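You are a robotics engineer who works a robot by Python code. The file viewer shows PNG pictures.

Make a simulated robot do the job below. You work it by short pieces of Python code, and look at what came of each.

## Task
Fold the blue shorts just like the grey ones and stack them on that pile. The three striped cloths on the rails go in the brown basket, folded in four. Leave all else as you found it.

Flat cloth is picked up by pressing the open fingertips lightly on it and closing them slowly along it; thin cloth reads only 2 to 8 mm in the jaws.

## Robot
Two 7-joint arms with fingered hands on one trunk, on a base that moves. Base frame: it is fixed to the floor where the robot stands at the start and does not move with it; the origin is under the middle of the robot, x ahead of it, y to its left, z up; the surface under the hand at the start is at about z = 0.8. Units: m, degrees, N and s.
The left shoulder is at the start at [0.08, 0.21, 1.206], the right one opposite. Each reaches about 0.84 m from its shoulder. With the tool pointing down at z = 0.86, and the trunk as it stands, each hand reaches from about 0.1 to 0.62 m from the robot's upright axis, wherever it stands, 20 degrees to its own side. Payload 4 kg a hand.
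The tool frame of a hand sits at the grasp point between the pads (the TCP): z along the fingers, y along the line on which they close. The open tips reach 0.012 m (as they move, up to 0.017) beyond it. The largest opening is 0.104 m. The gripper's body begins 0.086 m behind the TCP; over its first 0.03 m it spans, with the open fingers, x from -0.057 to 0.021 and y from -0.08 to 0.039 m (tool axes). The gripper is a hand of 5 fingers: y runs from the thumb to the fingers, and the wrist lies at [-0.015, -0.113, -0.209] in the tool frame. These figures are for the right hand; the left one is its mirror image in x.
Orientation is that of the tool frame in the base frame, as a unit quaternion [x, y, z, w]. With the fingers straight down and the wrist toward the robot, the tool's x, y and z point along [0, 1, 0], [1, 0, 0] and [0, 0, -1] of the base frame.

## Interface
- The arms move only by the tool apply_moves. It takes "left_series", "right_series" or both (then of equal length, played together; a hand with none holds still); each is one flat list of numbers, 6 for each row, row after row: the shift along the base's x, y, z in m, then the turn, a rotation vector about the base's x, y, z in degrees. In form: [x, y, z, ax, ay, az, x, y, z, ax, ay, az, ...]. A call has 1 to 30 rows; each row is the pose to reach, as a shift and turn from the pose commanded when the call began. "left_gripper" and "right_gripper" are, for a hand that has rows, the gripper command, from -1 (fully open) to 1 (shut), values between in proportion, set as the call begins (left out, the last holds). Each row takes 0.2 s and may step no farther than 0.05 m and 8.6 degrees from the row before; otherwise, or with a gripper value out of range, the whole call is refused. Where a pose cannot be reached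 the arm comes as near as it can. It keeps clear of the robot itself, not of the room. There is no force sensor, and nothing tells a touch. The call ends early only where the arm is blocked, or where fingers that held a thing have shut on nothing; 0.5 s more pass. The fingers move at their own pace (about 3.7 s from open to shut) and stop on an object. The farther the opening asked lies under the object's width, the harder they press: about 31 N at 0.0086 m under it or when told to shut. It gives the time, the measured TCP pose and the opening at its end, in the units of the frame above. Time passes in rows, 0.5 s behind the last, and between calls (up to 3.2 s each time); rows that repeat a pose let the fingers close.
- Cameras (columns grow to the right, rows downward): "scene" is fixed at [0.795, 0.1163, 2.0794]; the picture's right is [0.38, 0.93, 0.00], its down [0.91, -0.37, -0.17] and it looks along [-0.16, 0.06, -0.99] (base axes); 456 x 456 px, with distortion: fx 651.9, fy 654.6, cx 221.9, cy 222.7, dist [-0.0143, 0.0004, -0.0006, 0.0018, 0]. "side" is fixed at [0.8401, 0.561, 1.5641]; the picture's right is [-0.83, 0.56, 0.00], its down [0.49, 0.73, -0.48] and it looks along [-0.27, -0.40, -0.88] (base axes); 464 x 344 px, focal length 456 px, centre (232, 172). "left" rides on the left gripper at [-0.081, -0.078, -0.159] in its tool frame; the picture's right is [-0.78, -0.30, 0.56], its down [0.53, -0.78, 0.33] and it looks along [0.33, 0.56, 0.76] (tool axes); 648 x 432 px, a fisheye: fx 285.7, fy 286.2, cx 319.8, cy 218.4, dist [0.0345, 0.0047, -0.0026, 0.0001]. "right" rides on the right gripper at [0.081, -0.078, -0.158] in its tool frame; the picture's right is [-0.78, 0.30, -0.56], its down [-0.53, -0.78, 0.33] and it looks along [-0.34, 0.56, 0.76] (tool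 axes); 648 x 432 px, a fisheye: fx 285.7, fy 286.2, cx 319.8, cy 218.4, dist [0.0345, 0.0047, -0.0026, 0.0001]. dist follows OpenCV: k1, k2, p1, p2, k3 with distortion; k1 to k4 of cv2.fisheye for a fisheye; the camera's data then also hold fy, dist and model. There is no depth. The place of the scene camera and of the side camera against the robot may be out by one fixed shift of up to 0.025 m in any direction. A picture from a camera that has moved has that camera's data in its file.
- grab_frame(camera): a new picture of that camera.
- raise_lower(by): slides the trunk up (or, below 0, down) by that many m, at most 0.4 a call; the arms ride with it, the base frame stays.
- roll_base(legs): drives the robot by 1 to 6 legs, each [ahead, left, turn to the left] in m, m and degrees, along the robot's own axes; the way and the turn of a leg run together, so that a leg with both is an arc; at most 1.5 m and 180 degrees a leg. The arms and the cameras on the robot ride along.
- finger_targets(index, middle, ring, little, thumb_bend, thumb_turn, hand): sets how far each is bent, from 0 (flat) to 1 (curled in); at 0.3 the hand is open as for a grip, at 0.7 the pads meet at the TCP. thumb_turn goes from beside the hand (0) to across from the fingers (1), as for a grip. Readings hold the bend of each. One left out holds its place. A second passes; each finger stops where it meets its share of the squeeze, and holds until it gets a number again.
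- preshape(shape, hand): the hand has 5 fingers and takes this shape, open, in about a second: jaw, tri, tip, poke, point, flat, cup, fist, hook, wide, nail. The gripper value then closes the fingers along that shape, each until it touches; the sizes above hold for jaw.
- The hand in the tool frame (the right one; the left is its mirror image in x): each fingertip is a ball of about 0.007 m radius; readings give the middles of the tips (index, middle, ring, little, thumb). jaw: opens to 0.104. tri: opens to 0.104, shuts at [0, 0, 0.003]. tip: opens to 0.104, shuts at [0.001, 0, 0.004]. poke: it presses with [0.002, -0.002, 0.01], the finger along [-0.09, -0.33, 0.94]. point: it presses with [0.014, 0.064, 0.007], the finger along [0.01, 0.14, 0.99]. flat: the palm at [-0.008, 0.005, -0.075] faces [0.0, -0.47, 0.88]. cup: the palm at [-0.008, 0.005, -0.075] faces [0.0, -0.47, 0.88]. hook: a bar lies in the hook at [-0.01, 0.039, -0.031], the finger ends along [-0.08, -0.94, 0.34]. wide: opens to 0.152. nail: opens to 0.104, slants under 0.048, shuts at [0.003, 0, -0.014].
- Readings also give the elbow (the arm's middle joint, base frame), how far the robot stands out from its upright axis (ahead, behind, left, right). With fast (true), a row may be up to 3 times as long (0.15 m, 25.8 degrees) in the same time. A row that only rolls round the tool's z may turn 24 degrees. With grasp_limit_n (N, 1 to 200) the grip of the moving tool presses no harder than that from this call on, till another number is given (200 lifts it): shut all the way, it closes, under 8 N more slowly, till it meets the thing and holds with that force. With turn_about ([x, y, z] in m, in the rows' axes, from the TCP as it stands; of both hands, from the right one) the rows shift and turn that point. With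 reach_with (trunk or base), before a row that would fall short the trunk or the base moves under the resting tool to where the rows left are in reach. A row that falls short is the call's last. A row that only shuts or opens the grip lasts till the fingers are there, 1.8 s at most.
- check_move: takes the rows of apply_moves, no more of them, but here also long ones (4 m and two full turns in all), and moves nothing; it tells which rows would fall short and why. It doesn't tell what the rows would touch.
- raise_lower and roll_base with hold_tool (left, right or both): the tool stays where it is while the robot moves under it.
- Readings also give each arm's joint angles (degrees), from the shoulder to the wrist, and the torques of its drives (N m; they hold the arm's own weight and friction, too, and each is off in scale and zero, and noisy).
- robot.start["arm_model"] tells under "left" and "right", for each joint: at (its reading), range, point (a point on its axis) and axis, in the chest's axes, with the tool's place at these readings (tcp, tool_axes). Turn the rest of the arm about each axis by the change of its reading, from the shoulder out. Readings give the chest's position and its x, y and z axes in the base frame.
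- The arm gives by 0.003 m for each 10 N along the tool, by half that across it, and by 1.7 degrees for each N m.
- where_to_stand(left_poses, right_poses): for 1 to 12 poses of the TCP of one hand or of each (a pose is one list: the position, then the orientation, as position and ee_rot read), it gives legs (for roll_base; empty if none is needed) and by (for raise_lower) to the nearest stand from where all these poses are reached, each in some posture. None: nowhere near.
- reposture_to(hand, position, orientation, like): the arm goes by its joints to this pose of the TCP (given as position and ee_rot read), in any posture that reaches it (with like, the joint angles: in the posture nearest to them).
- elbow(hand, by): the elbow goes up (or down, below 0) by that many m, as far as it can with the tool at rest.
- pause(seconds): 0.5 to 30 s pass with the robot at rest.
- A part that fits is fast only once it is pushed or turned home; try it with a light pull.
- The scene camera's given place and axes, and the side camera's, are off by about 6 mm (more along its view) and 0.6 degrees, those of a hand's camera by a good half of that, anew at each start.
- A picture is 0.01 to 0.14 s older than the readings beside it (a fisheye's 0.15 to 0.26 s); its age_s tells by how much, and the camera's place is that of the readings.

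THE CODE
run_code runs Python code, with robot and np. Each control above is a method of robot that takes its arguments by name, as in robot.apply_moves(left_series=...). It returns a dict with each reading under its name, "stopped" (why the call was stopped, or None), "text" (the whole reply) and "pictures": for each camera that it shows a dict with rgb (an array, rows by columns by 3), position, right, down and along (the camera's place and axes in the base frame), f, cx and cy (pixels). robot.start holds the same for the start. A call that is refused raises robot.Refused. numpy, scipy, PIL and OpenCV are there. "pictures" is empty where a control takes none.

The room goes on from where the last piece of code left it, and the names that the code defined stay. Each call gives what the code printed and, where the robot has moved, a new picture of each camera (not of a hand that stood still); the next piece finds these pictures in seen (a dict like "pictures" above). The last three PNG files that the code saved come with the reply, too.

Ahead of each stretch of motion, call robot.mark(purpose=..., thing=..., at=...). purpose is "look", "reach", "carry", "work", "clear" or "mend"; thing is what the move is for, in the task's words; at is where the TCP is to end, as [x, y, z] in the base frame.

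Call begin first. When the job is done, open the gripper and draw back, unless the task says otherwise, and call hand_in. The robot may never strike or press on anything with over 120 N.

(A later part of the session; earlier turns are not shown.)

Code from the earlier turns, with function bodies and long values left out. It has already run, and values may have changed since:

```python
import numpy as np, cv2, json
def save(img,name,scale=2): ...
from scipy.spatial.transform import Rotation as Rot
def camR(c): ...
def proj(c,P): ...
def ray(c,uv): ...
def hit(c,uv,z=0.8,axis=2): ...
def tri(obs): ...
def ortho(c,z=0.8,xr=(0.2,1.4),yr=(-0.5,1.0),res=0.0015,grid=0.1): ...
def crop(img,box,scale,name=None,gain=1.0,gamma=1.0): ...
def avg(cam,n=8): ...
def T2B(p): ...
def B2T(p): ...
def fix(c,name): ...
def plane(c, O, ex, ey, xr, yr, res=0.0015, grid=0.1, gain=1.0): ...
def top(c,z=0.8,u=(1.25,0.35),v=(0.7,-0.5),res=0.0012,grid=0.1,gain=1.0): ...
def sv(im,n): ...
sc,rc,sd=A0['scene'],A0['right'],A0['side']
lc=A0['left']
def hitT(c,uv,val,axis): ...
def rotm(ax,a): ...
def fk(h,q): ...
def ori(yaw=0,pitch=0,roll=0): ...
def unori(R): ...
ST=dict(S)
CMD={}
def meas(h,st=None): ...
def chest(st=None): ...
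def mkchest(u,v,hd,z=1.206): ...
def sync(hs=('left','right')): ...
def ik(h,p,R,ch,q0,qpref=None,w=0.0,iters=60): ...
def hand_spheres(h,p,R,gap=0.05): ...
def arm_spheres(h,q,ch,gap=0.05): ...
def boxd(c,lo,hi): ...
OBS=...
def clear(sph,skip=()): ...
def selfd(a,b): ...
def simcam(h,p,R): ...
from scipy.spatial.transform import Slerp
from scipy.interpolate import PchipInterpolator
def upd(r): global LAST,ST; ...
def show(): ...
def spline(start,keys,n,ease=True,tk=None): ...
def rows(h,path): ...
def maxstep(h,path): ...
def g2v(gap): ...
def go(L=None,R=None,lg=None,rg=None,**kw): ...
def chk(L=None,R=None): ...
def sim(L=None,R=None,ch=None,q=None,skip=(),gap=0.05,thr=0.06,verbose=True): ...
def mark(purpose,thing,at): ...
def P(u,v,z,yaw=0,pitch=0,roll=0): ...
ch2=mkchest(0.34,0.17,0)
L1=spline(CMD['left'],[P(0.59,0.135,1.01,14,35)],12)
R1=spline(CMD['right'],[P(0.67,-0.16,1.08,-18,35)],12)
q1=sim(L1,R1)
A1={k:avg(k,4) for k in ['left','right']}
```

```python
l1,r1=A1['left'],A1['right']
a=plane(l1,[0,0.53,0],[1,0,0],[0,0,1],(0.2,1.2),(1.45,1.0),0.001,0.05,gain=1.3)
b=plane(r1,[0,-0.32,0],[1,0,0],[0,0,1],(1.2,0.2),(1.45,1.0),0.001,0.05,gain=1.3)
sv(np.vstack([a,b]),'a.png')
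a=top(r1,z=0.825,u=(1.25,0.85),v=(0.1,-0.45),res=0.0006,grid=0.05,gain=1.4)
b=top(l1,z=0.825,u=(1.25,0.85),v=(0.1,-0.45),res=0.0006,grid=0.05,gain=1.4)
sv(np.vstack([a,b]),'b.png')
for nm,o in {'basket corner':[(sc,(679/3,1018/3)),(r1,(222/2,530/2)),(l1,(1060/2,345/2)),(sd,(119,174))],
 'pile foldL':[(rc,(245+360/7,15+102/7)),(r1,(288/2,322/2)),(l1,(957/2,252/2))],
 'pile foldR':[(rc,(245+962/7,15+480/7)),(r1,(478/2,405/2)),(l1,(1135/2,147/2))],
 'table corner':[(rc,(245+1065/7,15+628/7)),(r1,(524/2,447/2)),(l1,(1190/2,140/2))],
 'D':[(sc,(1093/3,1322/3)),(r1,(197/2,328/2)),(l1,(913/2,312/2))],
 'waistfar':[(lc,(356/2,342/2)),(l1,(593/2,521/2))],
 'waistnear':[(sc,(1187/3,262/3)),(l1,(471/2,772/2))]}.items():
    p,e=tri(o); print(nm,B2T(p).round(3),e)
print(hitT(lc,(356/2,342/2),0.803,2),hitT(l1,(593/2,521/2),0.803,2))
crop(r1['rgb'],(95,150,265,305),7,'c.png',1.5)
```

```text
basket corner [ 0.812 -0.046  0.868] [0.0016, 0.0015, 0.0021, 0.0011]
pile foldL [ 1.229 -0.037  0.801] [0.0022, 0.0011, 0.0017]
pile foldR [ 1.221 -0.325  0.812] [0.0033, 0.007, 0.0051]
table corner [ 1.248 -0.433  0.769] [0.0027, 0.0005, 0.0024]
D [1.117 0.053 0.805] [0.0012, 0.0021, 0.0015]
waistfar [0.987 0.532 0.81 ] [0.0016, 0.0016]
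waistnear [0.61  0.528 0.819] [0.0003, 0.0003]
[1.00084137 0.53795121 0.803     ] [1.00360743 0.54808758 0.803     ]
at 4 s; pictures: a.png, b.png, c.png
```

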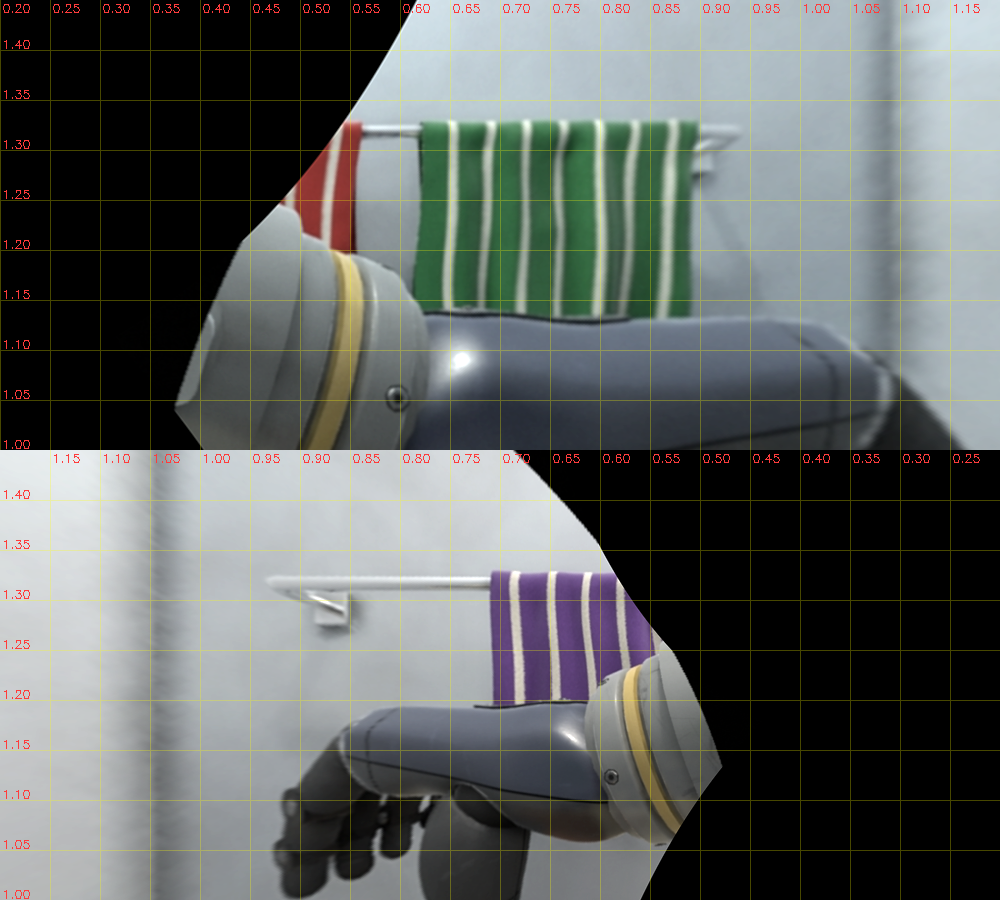

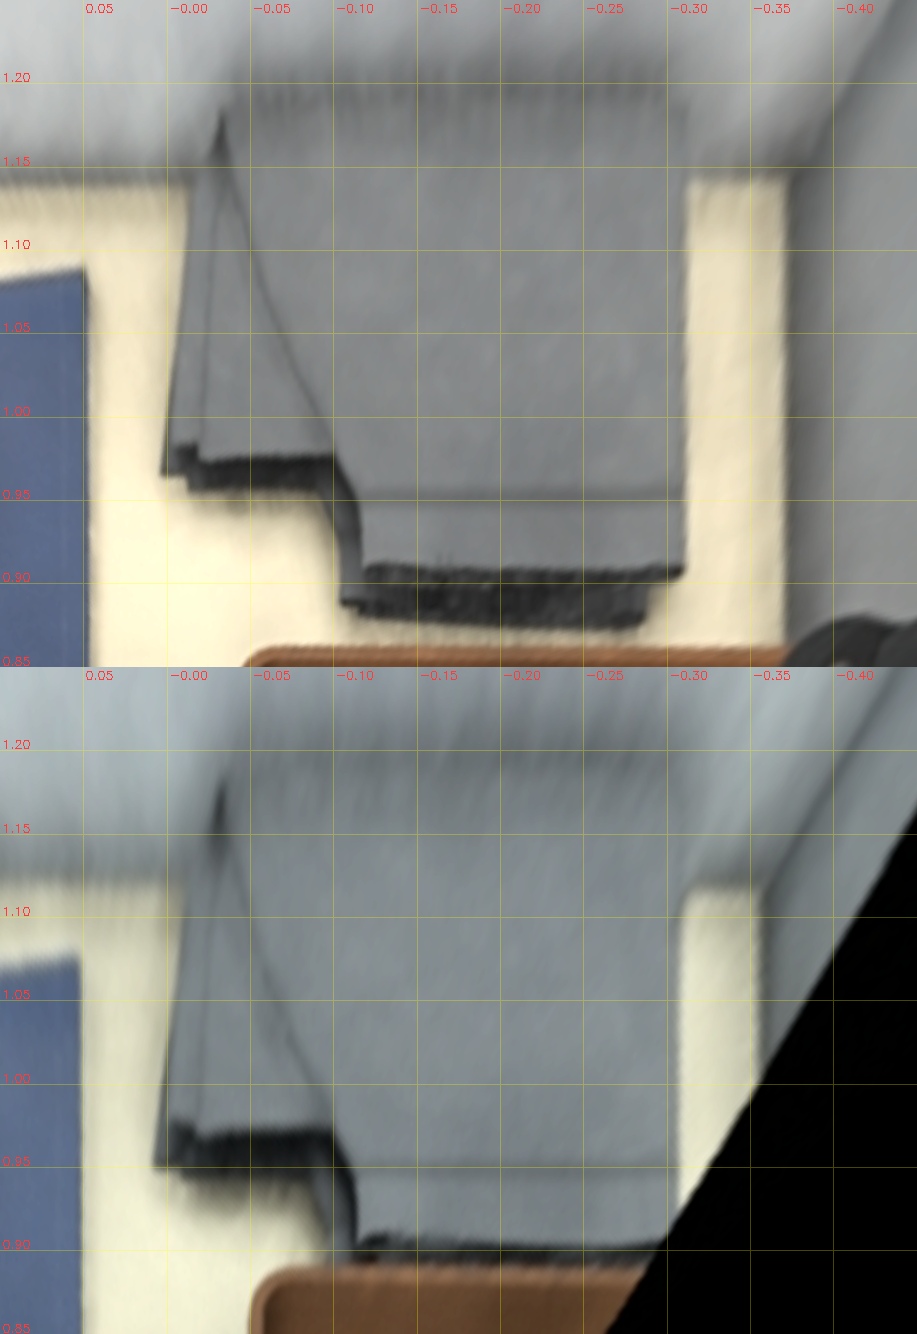

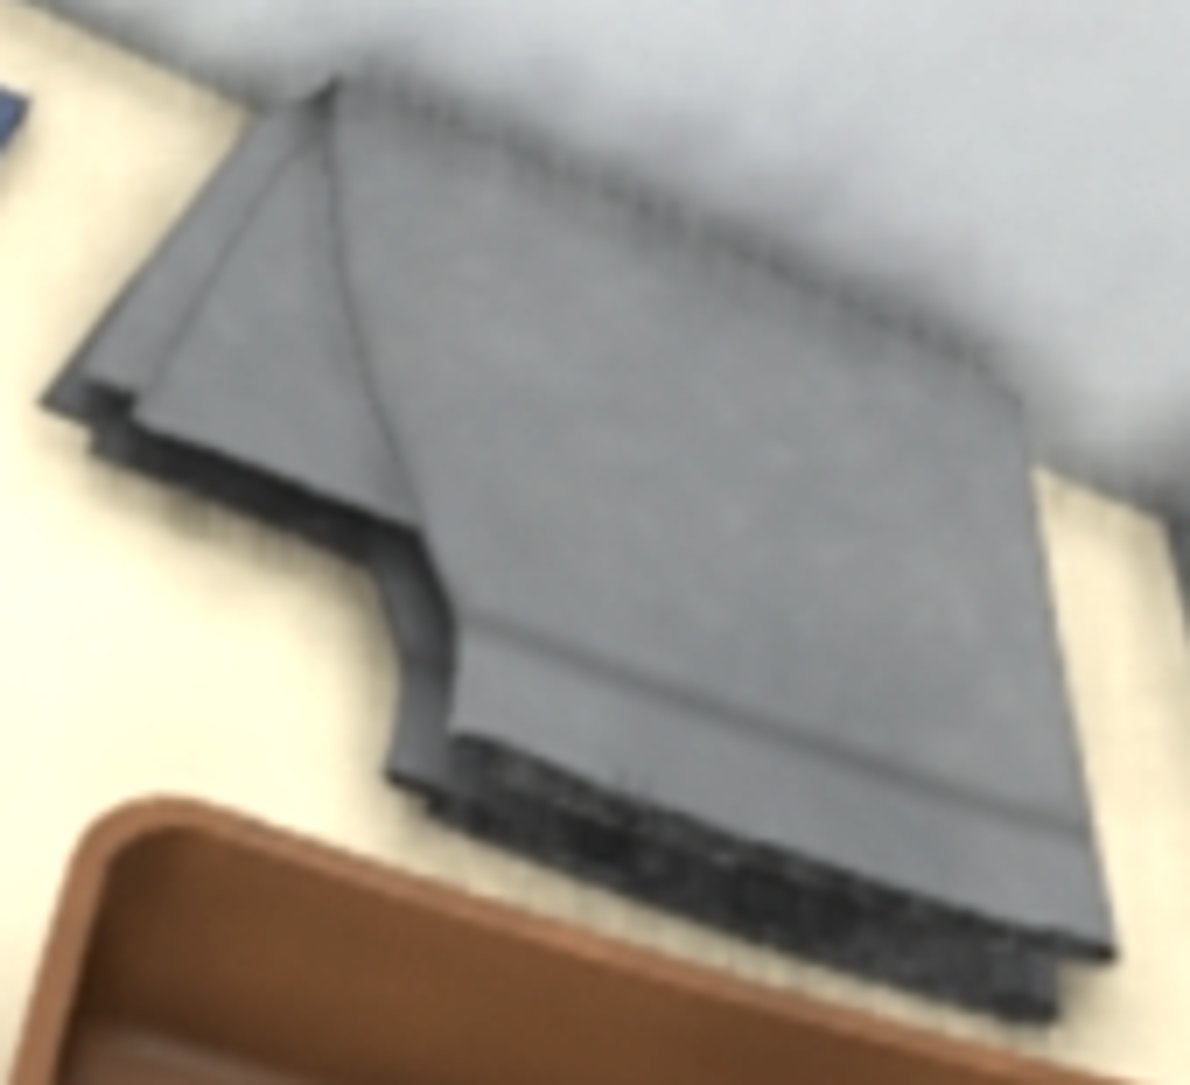

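```python
OBS.update({'railL':([0.15,0.52,1.28],[0.95,0.6,1.33]),'railR':([0.15,-0.4,1.28],[0.95,-0.31,1.33]),'clothL':([0.25,0.51,1.10],[0.90,0.55,1.33]),'clothR':([0.42,-0.34,1.10],[0.71,-0.30,1.33]),'basket':([0.58,-0.365,0.8],[0.825,-0.04,0.872]),'wallB':([1.18,-1,0],[2,1,3])})
def basepose():
    x,y,h=ST['robot x, y, heading']; p=B2T([x,y,0]); return p[0],p[1],h-13.8
def leg_to(u,v,hd):
    u0,v0,h0=basepose(); d=np.radians(hd-h0); a=np.radians(h0)+d/2; D=np.array([u-u0,v-v0])
    k=1 if abs(d)<1e-6 else (d/2)/np.sin(d/2)
    return [float(k*(D[0]*np.cos(a)+D[1]*np.sin(a))),float(k*(-D[0]*np.sin(a)+D[1]*np.cos(a))),float(hd-h0)]
def ride(h,q,ch):
    p,R,_,_=fk(h,q); return ch[0]+ch[1]@p, ch[1]@R
qn=lambda:{h:ST[h+'_joint angles'] for h in('left','right')}
ch2=mkchest(0.36,0.16,0); q=qn()
for h in q: print(h,ride(h,q[h],ch2)[0].round(3),clear(arm_spheres(h,q[h],ch2)))
st={h:ride(h,q[h],ch2) for h in q}
gL=P(0.963,0.495,0.812,38); gR=P(1.08,0.087,0.812,5)
La=spline(st['left'],[P(0.96,0.49,0.87,38),gL],14); Ra=spline(st['right'],[P(1.075,0.087,0.88,5),gR],14)
q=sim(La,Ra,ch=ch2,q=q)
Lb=spline(gL,[P(0.94,0.495,0.88,38,0,8),P(0.87,0.495,0.93,38,0,15)],10); Rb=spline(gR,[P(1.02,0.087,0.95,5),P(0.88,0.087,1.04,5)],10)
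q=sim(Lb,Rb,ch=ch2,q=q)
ch3=mkchest(0.20,0.16,0); st={h:ride(h,q[h],ch3) for h in q}
Lc=spline(st['left'],[P(0.675,0.495,0.87,38,15,5),P(0.66,0.495,0.825,38,25,0)],10); Rc=spline(st['right'],[P(0.59,0.087,0.95,5,15),P(0.545,0.087,0.825,5,25)],10)
q=sim(Lc,Rc,ch=ch3,q=q)
print(leg_to(0.36,0.16,0))
```

```text
left [0.895 0.43  1.015] {'wallL': (0.08, 'elbow'), 'wallR': (0.649, 'cam'), 'wallB': (0.248, 'tip'), 'railL': (0.093, 'shoulder'), 'railR': (0.591, 'cam'), 'clothL': (0.033, 'fing'), 'clothR': (0.562, 'cam'), 'basket': (0.371, 'cam'), 'table': (0.059, 'elbow')}
right [1.042 0.162 1.084] {'wallL': (0.315, 'cam'), 'wallR': (0.267, 'shoulder'), 'wallB': (0.1, 'tip'), 'railL': (0.258, 'cam'), 'railR': (0.194, 'shoulder'), 'clothL': (0.228, 'cam'), 'clothR': (0.174, 'shoulder'), 'basket': (0.095, 'elbow'), 'table': (0.167, 'elbow')}
ikerr {'left': 0, 'right': 0} self (0.065, 'cam', 'cam', 1)
  near {('left', 'clothL'): (0.019, 'wrist', 9), ('left', 'wallL'): (0.029, 'fing', 13), ('right', 'wallB'): (0.038, 'fing', 12)}
   left [ 34.  38. -44.  69.  -1. -72.  47.] elbow [0.573 0.478 0.961]
   right [ -4.  60. -36.  27.  19. -47.  20.] elbow [ 0.689 -0.047  1.041]
ikerr {'left': 0, 'right': 0} self (0.154, 'wrist', 'cam', 8)
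  near {('left', 'wallL'): (0.03, 'fing', 0), ('left', 'clothL'): (0.02, 'upper', 5), ('right', 'wallB'): (0.041, 'fing', 0)}
   left [  38.   41.  -48.   95.   -6. -106.   38.] elbow [0.575 0.495 0.971]
   right [   9.   54.  -37.  101.   18. -109.   32.] elbow [ 0.666 -0.098  1.016]
ikerr {'left': 0, 'right': 0} self (0.096, 'fore', 'cam', 9)
  near {('left', 'wallL'): (0.039, 'elbow', 0), ('left', 'clothL'): (0.024, 'upper', 0)}
   left [ 68. -18. -49. 106. -39. -36.  29.] elbow [0.224 0.277 0.925]
   right [ 19. -45. -32. 118. -38. -17.  16.] elbow [0.061 0.012 1.007]
[0.341634705434657, 0.20025775327646578, 13.700000000000001]
at 4 s; pictures: none, as the robot has not moved
```

```python
def roll(u,v,hd,hold=None):
    a={'legs':[leg_to(u,v,hd)]}
    if hold: a['hold_tool']=hold
    r=upd(robot.roll_base(**a)); sync(); return r
mark('reach','blue shorts',[1.04,0.16,1.08])
r=roll(0.36,0.16,0); print(r['text'][:300]); show(); print(basepose())
```

```text
time_s: 6.8
left_position: [0.7696, 0.6297, 1.0109]
left_ee_rot: [0.392, 0.87, 0.274, 0.123]
left_finger_gap: 0.0605
left_shape: jaw
left_bend: [0.47, 0.47, 0.47, 0.47, 0.47, 0.99]
left_fingertips: [[-0.006, 0.0369, 0.0038], [0.0112, 0.0365, 0.0047], [0.0276, 0.0382, -0.0007], [0.0438, 0.0401, -0.01
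left p [0.8976 0.4279 1.0109] ypr [27.7 34.9  0.1] err [0. 0. 0.] gap 0.0605 elbow [0.499 0.449 0.923] q [44.2, 21.6, -57.9, 117.5, -29.8, -74.9, 41.9]
right p [1.0453 0.1604 1.081 ] ypr [-4.2 34.8  0.2] err [0. 0. 0.] gap 0.0602 elbow [ 0.683 -0.05   1.032] q [-3.8, 57.4, -42.4, 76.7, -16.0, -71.7, 50.3]
chest [0.361 0.158 1.206] hd -0.0 t 6.8 out [0.73, 0.27, 0.36, 0.28]
(np.float64(0.35804917010222687), np.float64(0.15517245821700001), 0.1999999999999993)
at 7 s; pictures: scene, right, left, side
```

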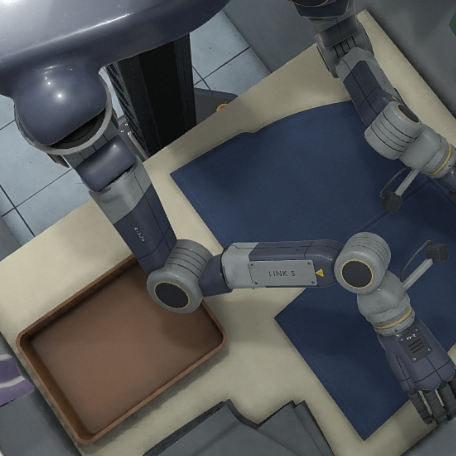

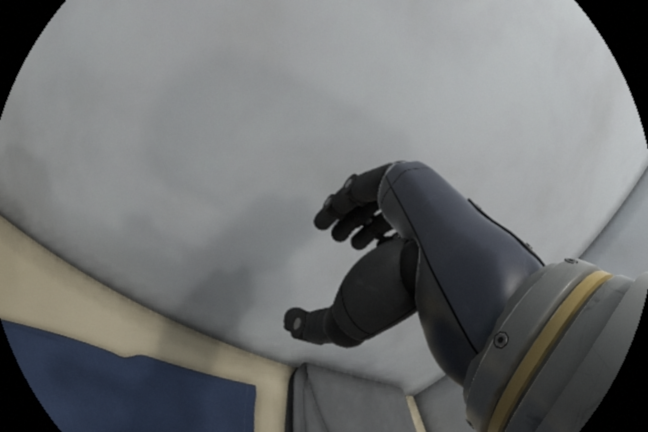

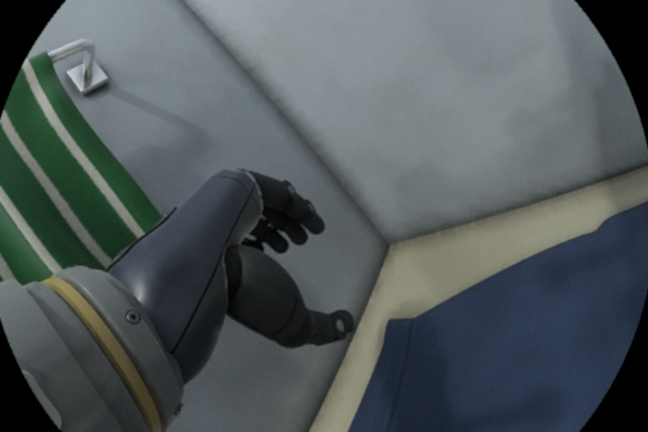

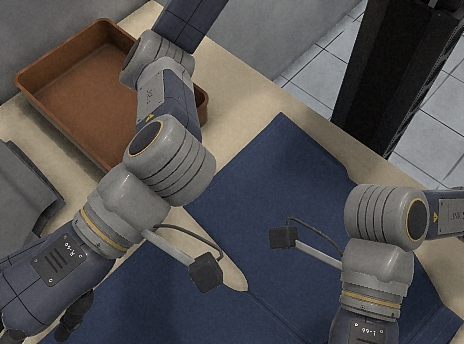

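```python
A2={k:avg(k,4) for k in ['left','right']}; l2,r2=A2['left'],A2['right']
a=top(l2,z=0.802,u=(1.25,0.85),v=(0.65,0.1),res=0.0006,grid=0.05,gain=1.3)
b=top(r2,z=0.802,u=(1.25,0.95),v=(0.4,-0.15),res=0.0006,grid=0.05,gain=1.3)
sv(np.vstack([a,b]),'a.png')
crop(r2['rgb'],(220,330,440,432),5,'b.png',1.5)
crop(l2['rgb'],(0,0,200,200),5,'c.png',1.3)
print(tri([(l2,(387,319)),(lc,(356/2,342/2)),(l1,(593/2,521/2))]))
```

```text
(array([0.83744647, 0.75891242, 0.80762826]), [0.0017, 0.0029, 0.0015])
at 7 s; pictures: a.png, b.png, c.png
```

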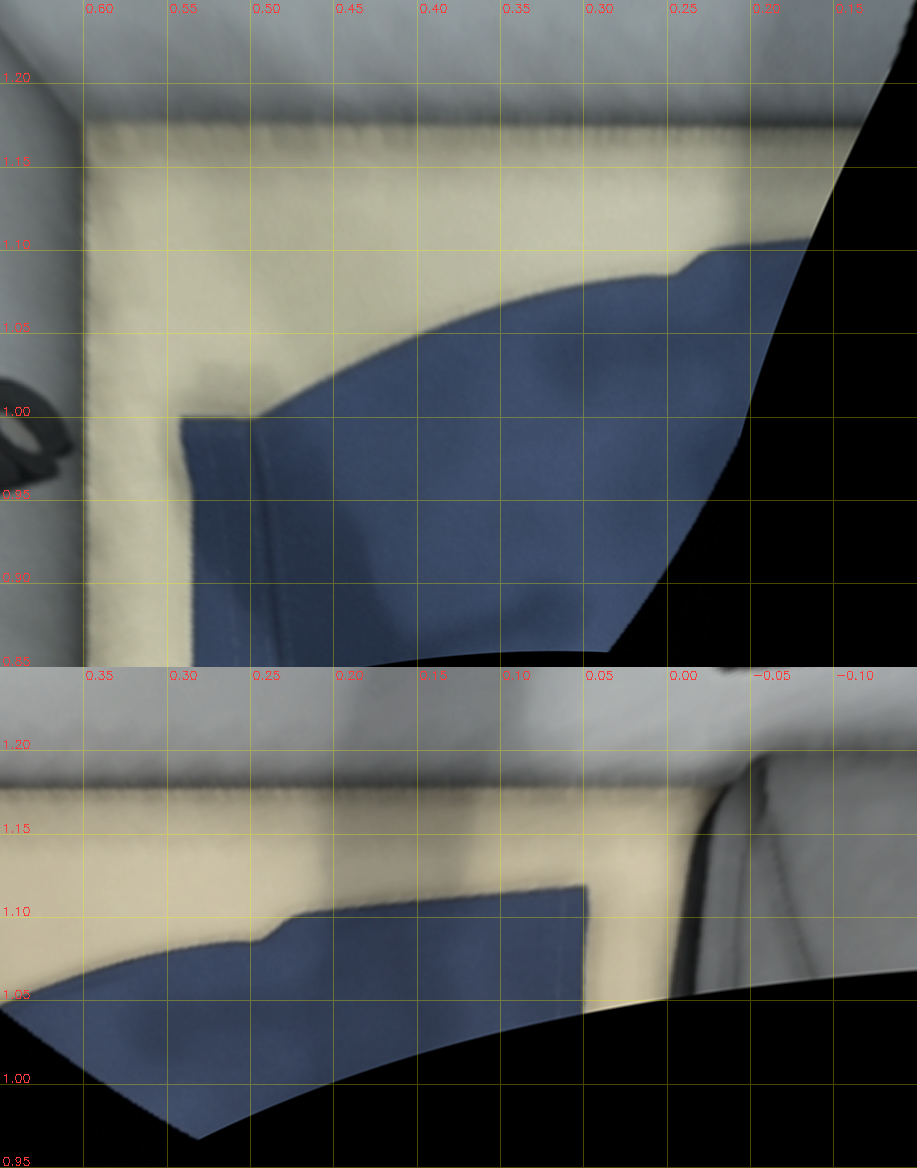

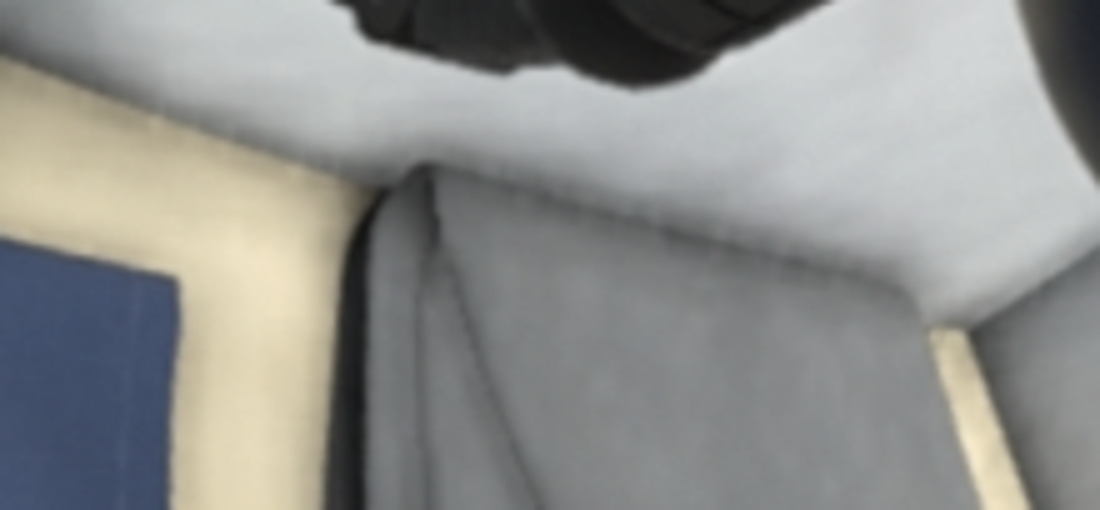

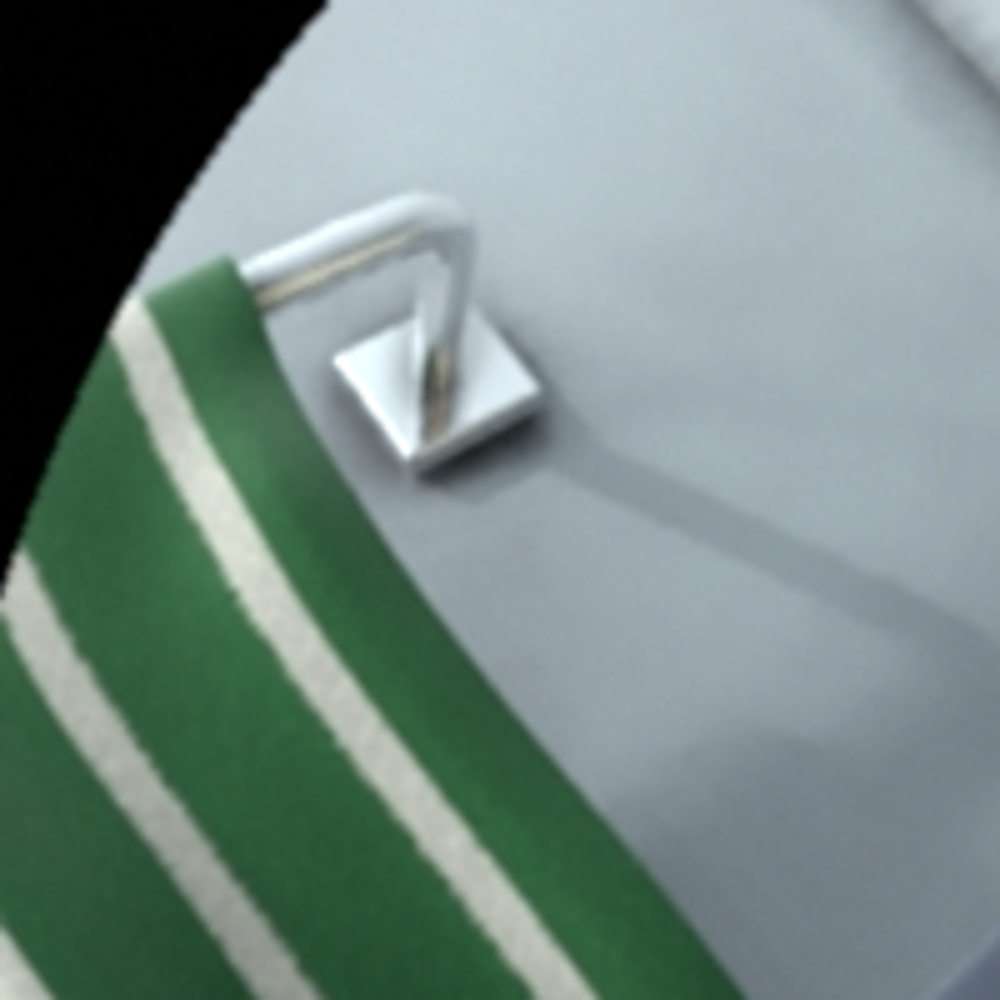

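```python
gL=P(0.962,0.494,0.8125,38); gR=P(1.074,0.087,0.8125,5)
tk=np.array([0.68,1.0])
La=spline(CMD['left'],[P(0.960,0.492,0.845,38),gL],15,tk=tk); Ra=spline(CMD['right'],[P(1.073,0.087,0.85,5),gR],15,tk=tk)
print(maxstep('left',La),maxstep('right',Ra)); sim(La,Ra); chk(La,Ra)
mark('reach','blue shorts',gR[0])
go(La,Ra,lg=0.05,rg=0.05); show()
print(ST['left_joint torques'],ST['right_joint torques']); print(ST['left_fingertips'],ST['right_fingertips'])
```

```text
(np.float64(0.028), np.float64(5.7)) (np.float64(0.0364), np.float64(5.6))
ikerr {'left': 0, 'right': 0} self (0.066, 'cam', 'cam', 1)
  near {('left', 'clothL'): (0.028, 'wrist', 8), ('left', 'table'): (0.059, 'elbow', 0), ('left', 'wallL'): (0.03, 'fing', 11), ('right', 'wallB'): (0.044, 'fing', 9)}
   left [ 36.  38. -45.  70.  -0. -72.  47.] elbow [0.572 0.48  0.962]
   right [ -2.  58. -38.  31.  19. -49.  21.] elbow [ 0.686 -0.055  1.035]
check: every row is in reach
left p [0.9622 0.4939 0.8141] ypr [37.8  0.1 -0.1] err [ 0.0002 -0.0001  0.0016] gap 0.0495 elbow [0.569 0.478 0.959] q [35.3, 37.5, -44.0, 71.2, -0.9, -72.4, 46.4]
right p [1.0742 0.087  0.8133] ypr [ 5.2  0.2 -0. ] err [ 0.0002 -0.      0.0008] gap 0.0495 elbow [ 0.682 -0.056  1.031] q [-2.1, 57.5, -36.7, 33.0, 17.7, -49.7, 21.2]
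chest [0.361 0.158 1.206] hd -0.0 t 10.0 out [0.78, 0.27, 0.41, 0.29]
[0.65, 9.57, 1.81, 4.48, -0.37, 0.36, -0.02] [-0.86, 14.35, 1.33, 5.26, -0.18, 0.79, -0.12]
[[-0.0059, 0.0318, 0.0035], [0.0105, 0.031, 0.0045], [0.0273, 0.0331, 0.0002], [0.0429, 0.0345, -0.0124], [0.0002, -0.0339, 0.0028]] [[0.006, 0.0319, 0.0036], [-0.0117, 0.0321, 0.0044], [-0.0275, 0.033, -0.0001], [-0.0427, 0.0361, -0.0116], [-0.0005, -0.0333, 0.0024]]
at 10 s; pictures: scene, right, left, side
```

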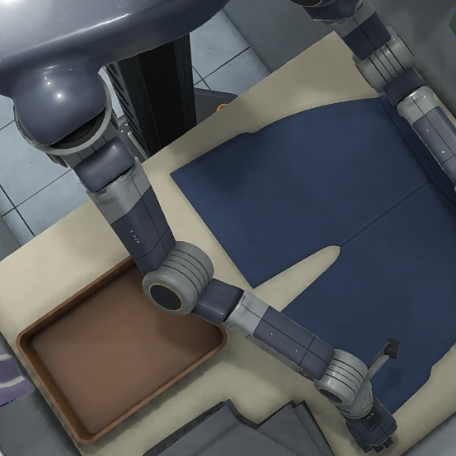

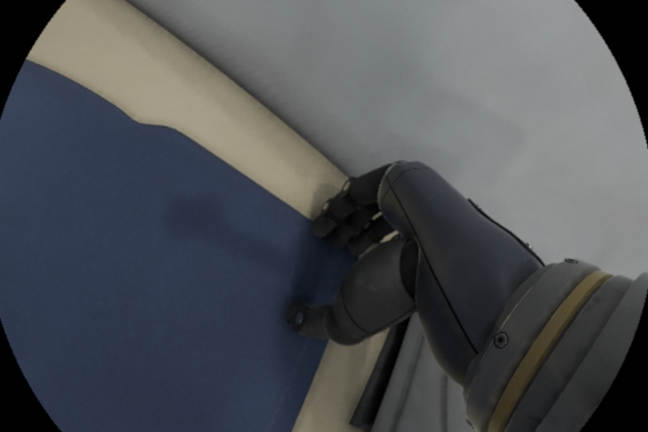

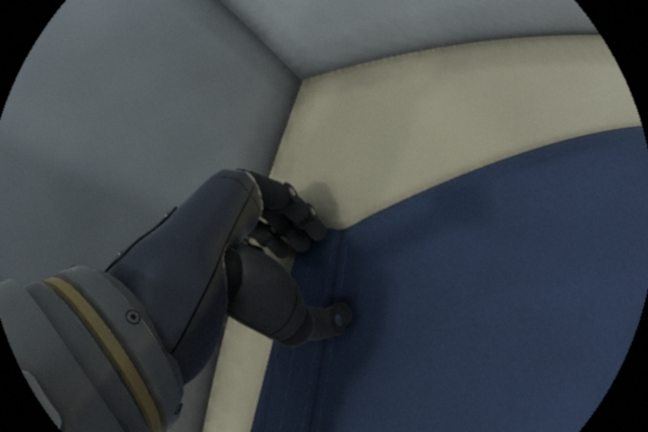

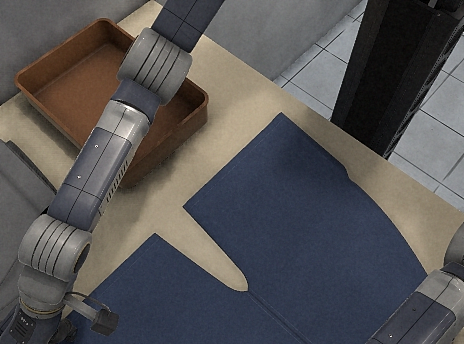

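```python
def pinch_path(h,z,shift,n=8,hold=3,dp=1.5):
    p,R=CMD[h]; y=R[:,1].copy(); y[2]=0; y/=np.linalg.norm(y); a=unori(R); R2=ori(a[0],a[1]+dp,a[2]); out=[]
    for i in range(1,n+hold+1):
        q=p-y*shift*min(1,i/n); q[2]=z; out.append((q,R2))
    return out
mark('reach','blue shorts',[1.054,0.085,0.809])
go(pinch_path('left',0.809,0.02),pinch_path('right',0.809,0.02),lg=0,rg=0); show()
print(ST['left_joint torques'],ST['right_joint torques']); print(ST['left_fingertips'],ST['right_fingertips'])
def handcrops(name='a.png',gain=1.8):
    l=avg('left',3); r=avg('right',3)
    a=np.array(crop(l['rgb'],(200,150,440,380),3,None,gain,0.9)); b=np.array(crop(r['rgb'],(200,150,440,380),3,None,gain,0.9))
    sv(np.hstack([a,b]),name); return l,r
_=handcrops()
```

```text
left p [0.947  0.482  0.8147] ypr [37.8  1.7 -0.1] err [0.0008 0.0003 0.0057] gap 0.0 elbow [0.554 0.47  0.948] q [36.2, 33.6, -45.1, 76.2, -4.5, -73.3, 47.7]
right p [1.0549 0.0862 0.8145] ypr [5.2 2.  0.2] err [0.0008 0.0009 0.0055] gap 0.0 elbow [ 0.664 -0.069  1.009] q [1.2, 52.0, -37.7, 43.4, 14.3, -52.2, 23.7]
chest [0.359 0.158 1.206] hd -0.0 t 12.7 out [0.74, 0.27, 0.39, 0.3]
[-0.03, 6.24, 0.9, 1.89, -0.01, -0.42, -0.06] [-0.03, 7.92, 0.29, 2.56, -0.16, -0.16, -0.18]
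[[-0.0059, 0.0025, 0.0038], [0.0105, 0.0023, 0.0044], [0.0275, 0.0003, 0.0004], [0.0427, 0.0024, -0.0122], [0.0003, -0.0145, 0.0047]] [[0.0056, 0.0033, 0.0047], [-0.0086, 0.0039, 0.005], [-0.0269, 0.0001, 0.0007], [-0.0432, 0.0018, -0.0125], [0.0002, -0.0119, 0.0043]]
at 13 s; pictures: scene, right, left, side, a.png
```

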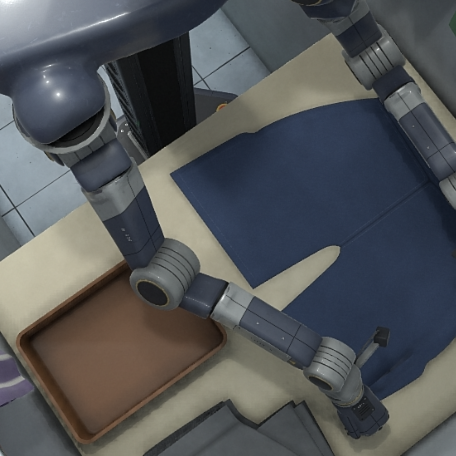

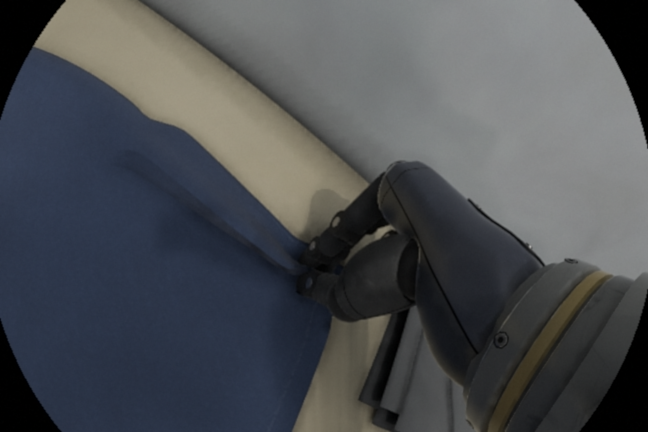

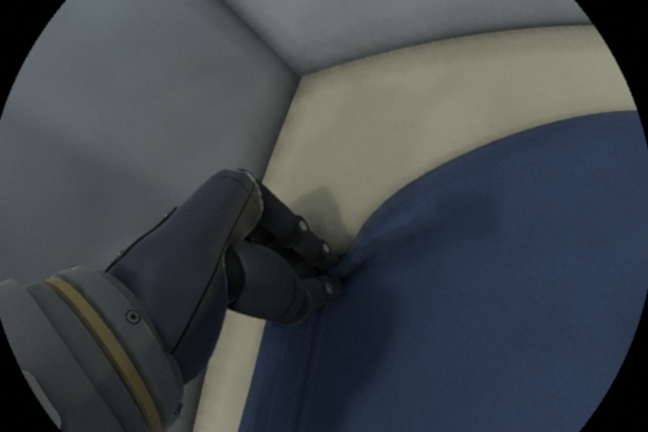

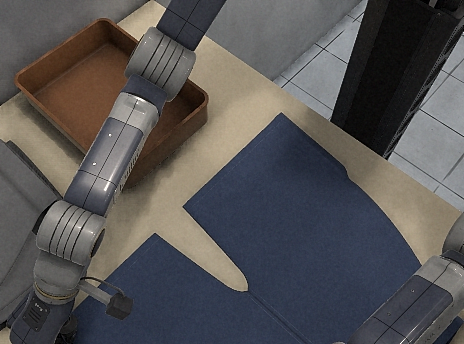

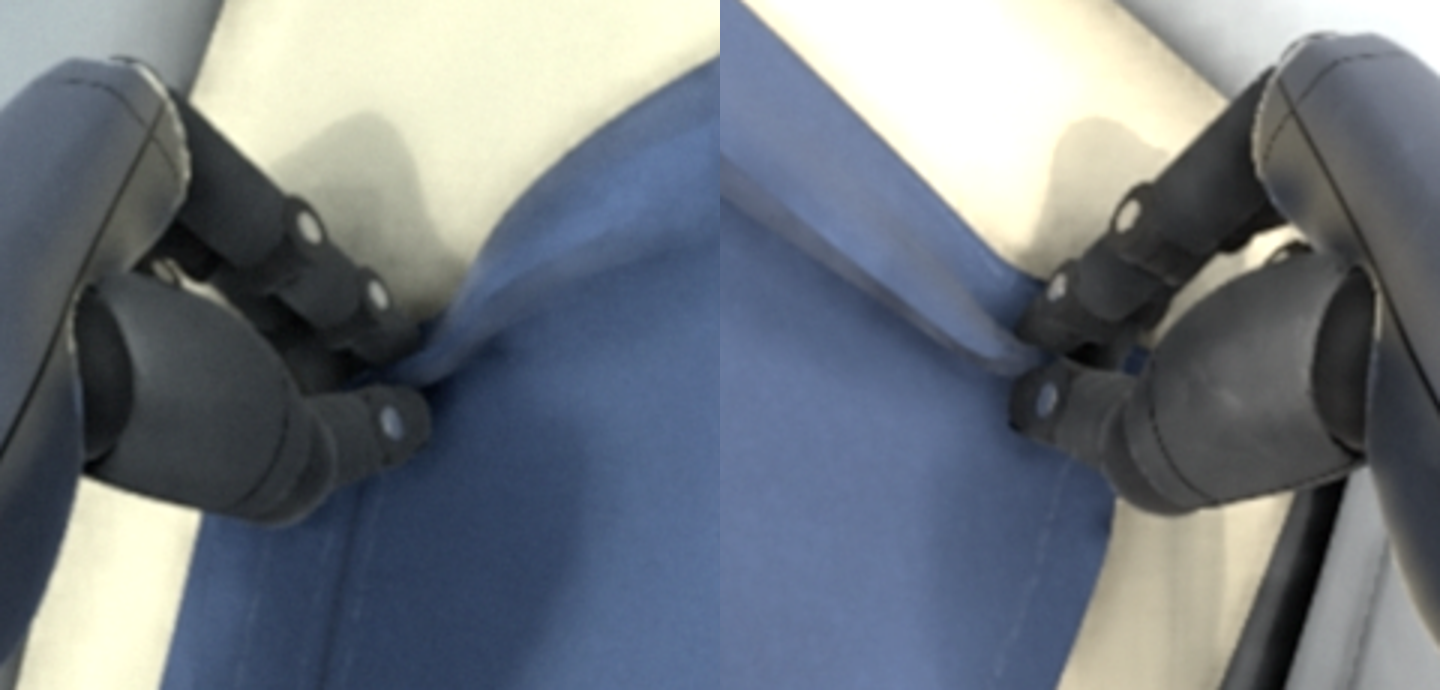

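```python
Lb=spline(CMD['left'],[P(0.942,0.482,0.85,38,2,3),P(0.922,0.482,0.89,38,4,7),P(0.892,0.482,0.917,38,6,10)],12,tk=np.array([1,2,3.]))
Rb=spline(CMD['right'],[P(1.035,0.086,0.90,5,2),P(0.978,0.086,0.982,5,4),P(0.895,0.086,1.035,5,6)],12,tk=np.array([1,2,3.]))
print(maxstep('left',Lb),maxstep('right',Rb)); sim(Lb,Rb,gap=0)
mark('work','blue shorts',Rb[-1][0])
go(Lb,Rb); show()
```

```text
(np.float64(0.0181), np.float64(1.8)) (np.float64(0.0406), np.float64(0.8))
ikerr {'left': 0, 'right': 0} self (0.147, 'wrist', 'cam', 11)
  near {('left', 'wallL'): (0.05, 'knuck', 0), ('left', 'clothL'): (0.034, 'upper', 6)}
   left [ 37.  36. -48.  95. -11. -97.  42.] elbow [0.561 0.48  0.957]
   right [   9.   50.  -38.  102.   13. -102.   31.] elbow [ 0.652 -0.102  1.002]
left p [0.8919 0.4822 0.9166] ypr [37.8  5.9  9.9] err [-0.0001  0.0002 -0.0004] gap 0.0 elbow [0.561 0.484 0.957] q [38.6, 36.7, -50.0, 96.5, -10.1, -97.6, 42.7]
right p [0.8942 0.0859 1.0349] ypr [5.  5.9 0.1] err [-0.0008 -0.0001 -0.0001] gap 0.0 elbow [ 0.653 -0.104  1.002] q [10.2, 50.5, -38.4, 103.4, 13.8, -103.1, 31.2]
chest [0.361 0.158 1.205] hd -0.0 t 16.1 out [0.58, 0.27, 0.4, 0.33]
at 16 s; pictures: scene, right, left, side
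```

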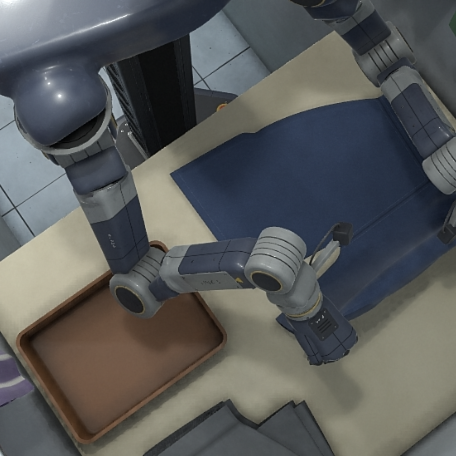

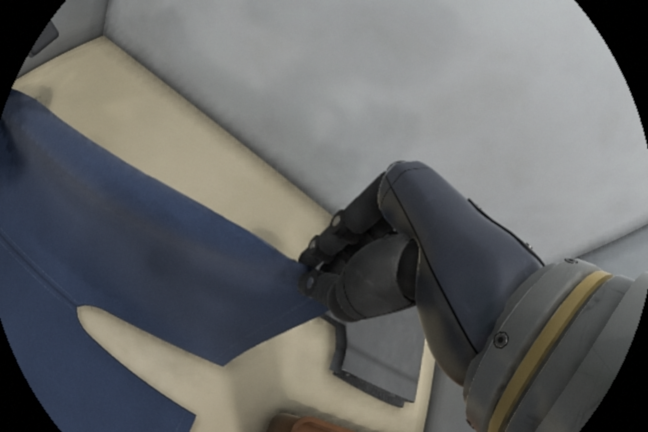

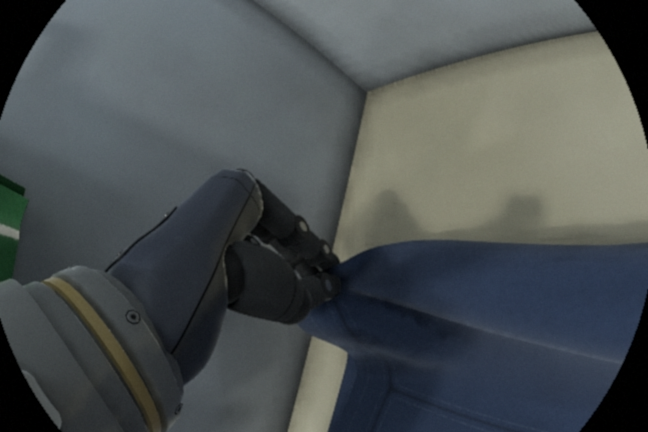

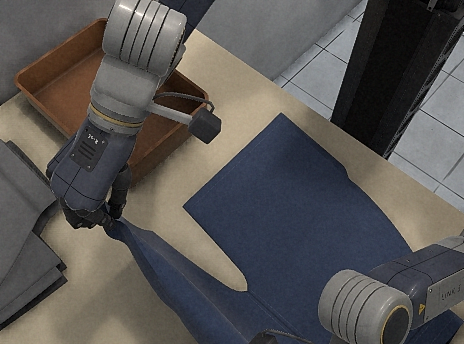

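```python
print(hitT(seen['right'],(225,366),0.803,2))
mark('work','blue shorts',[0.715,0.086,1.035])
r=upd(robot.roll_base(legs=[[-0.18,0,0]])); sync(); show(); print(basepose())
```

```text
[0.8393654  0.04647348 0.803     ]
left p [0.7128 0.4818 0.9165] ypr [37.8  5.9 10. ] err [0. 0. 0.] gap 0.0 elbow [0.382 0.485 0.957] q [38.4, 36.8, -49.9, 96.4, -10.0, -97.7, 42.7]
right p [0.7158 0.0856 1.0343] ypr [5.  5.9 0.1] err [0. 0. 0.] gap 0.0 elbow [ 0.474 -0.104  1.002] q [10.2, 50.4, -38.4, 103.2, 13.7, -102.9, 31.1]
chest [0.181 0.158 1.205] hd -0.0 t 18.3 out [0.58, 0.27, 0.4, 0.33]
(np.float64(0.17782673199256627), np.float64(0.15928010983435442), 0.09999999999999964)
at 18 s; pictures: scene, right, left, side
```

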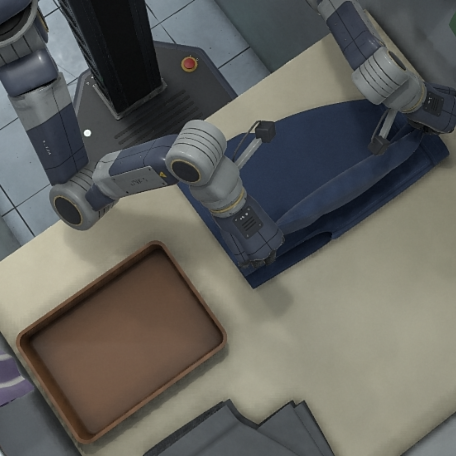

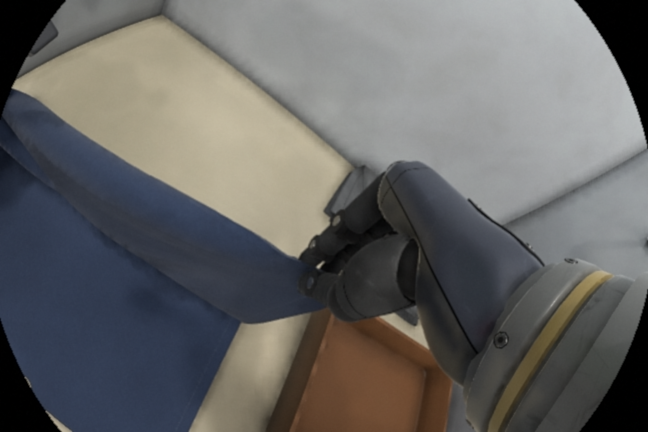

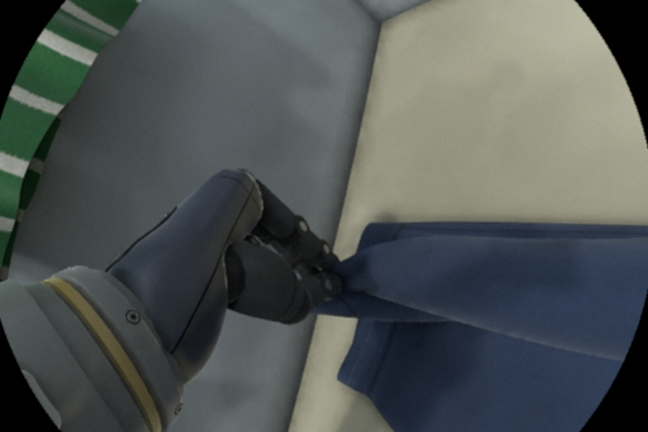

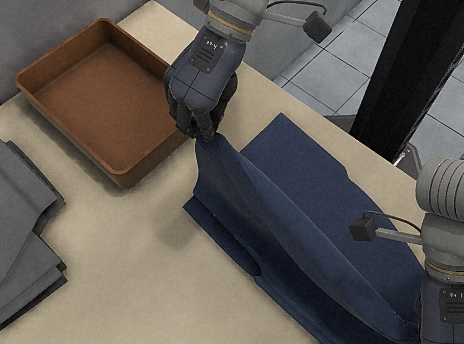

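```python
def look(n=3): return {k:fix(avg(k,n),k) for k in ['scene','side','left','right']}
V=look()
crop(V['side']['rgb'],(160,90,464,344),4,'a.png',2.0,0.9)
crop(V['scene']['rgb'],(160,70,456,320),4,'b.png',2.0,0.9)
```

```text
at 19 s; pictures: a.png, b.png
```

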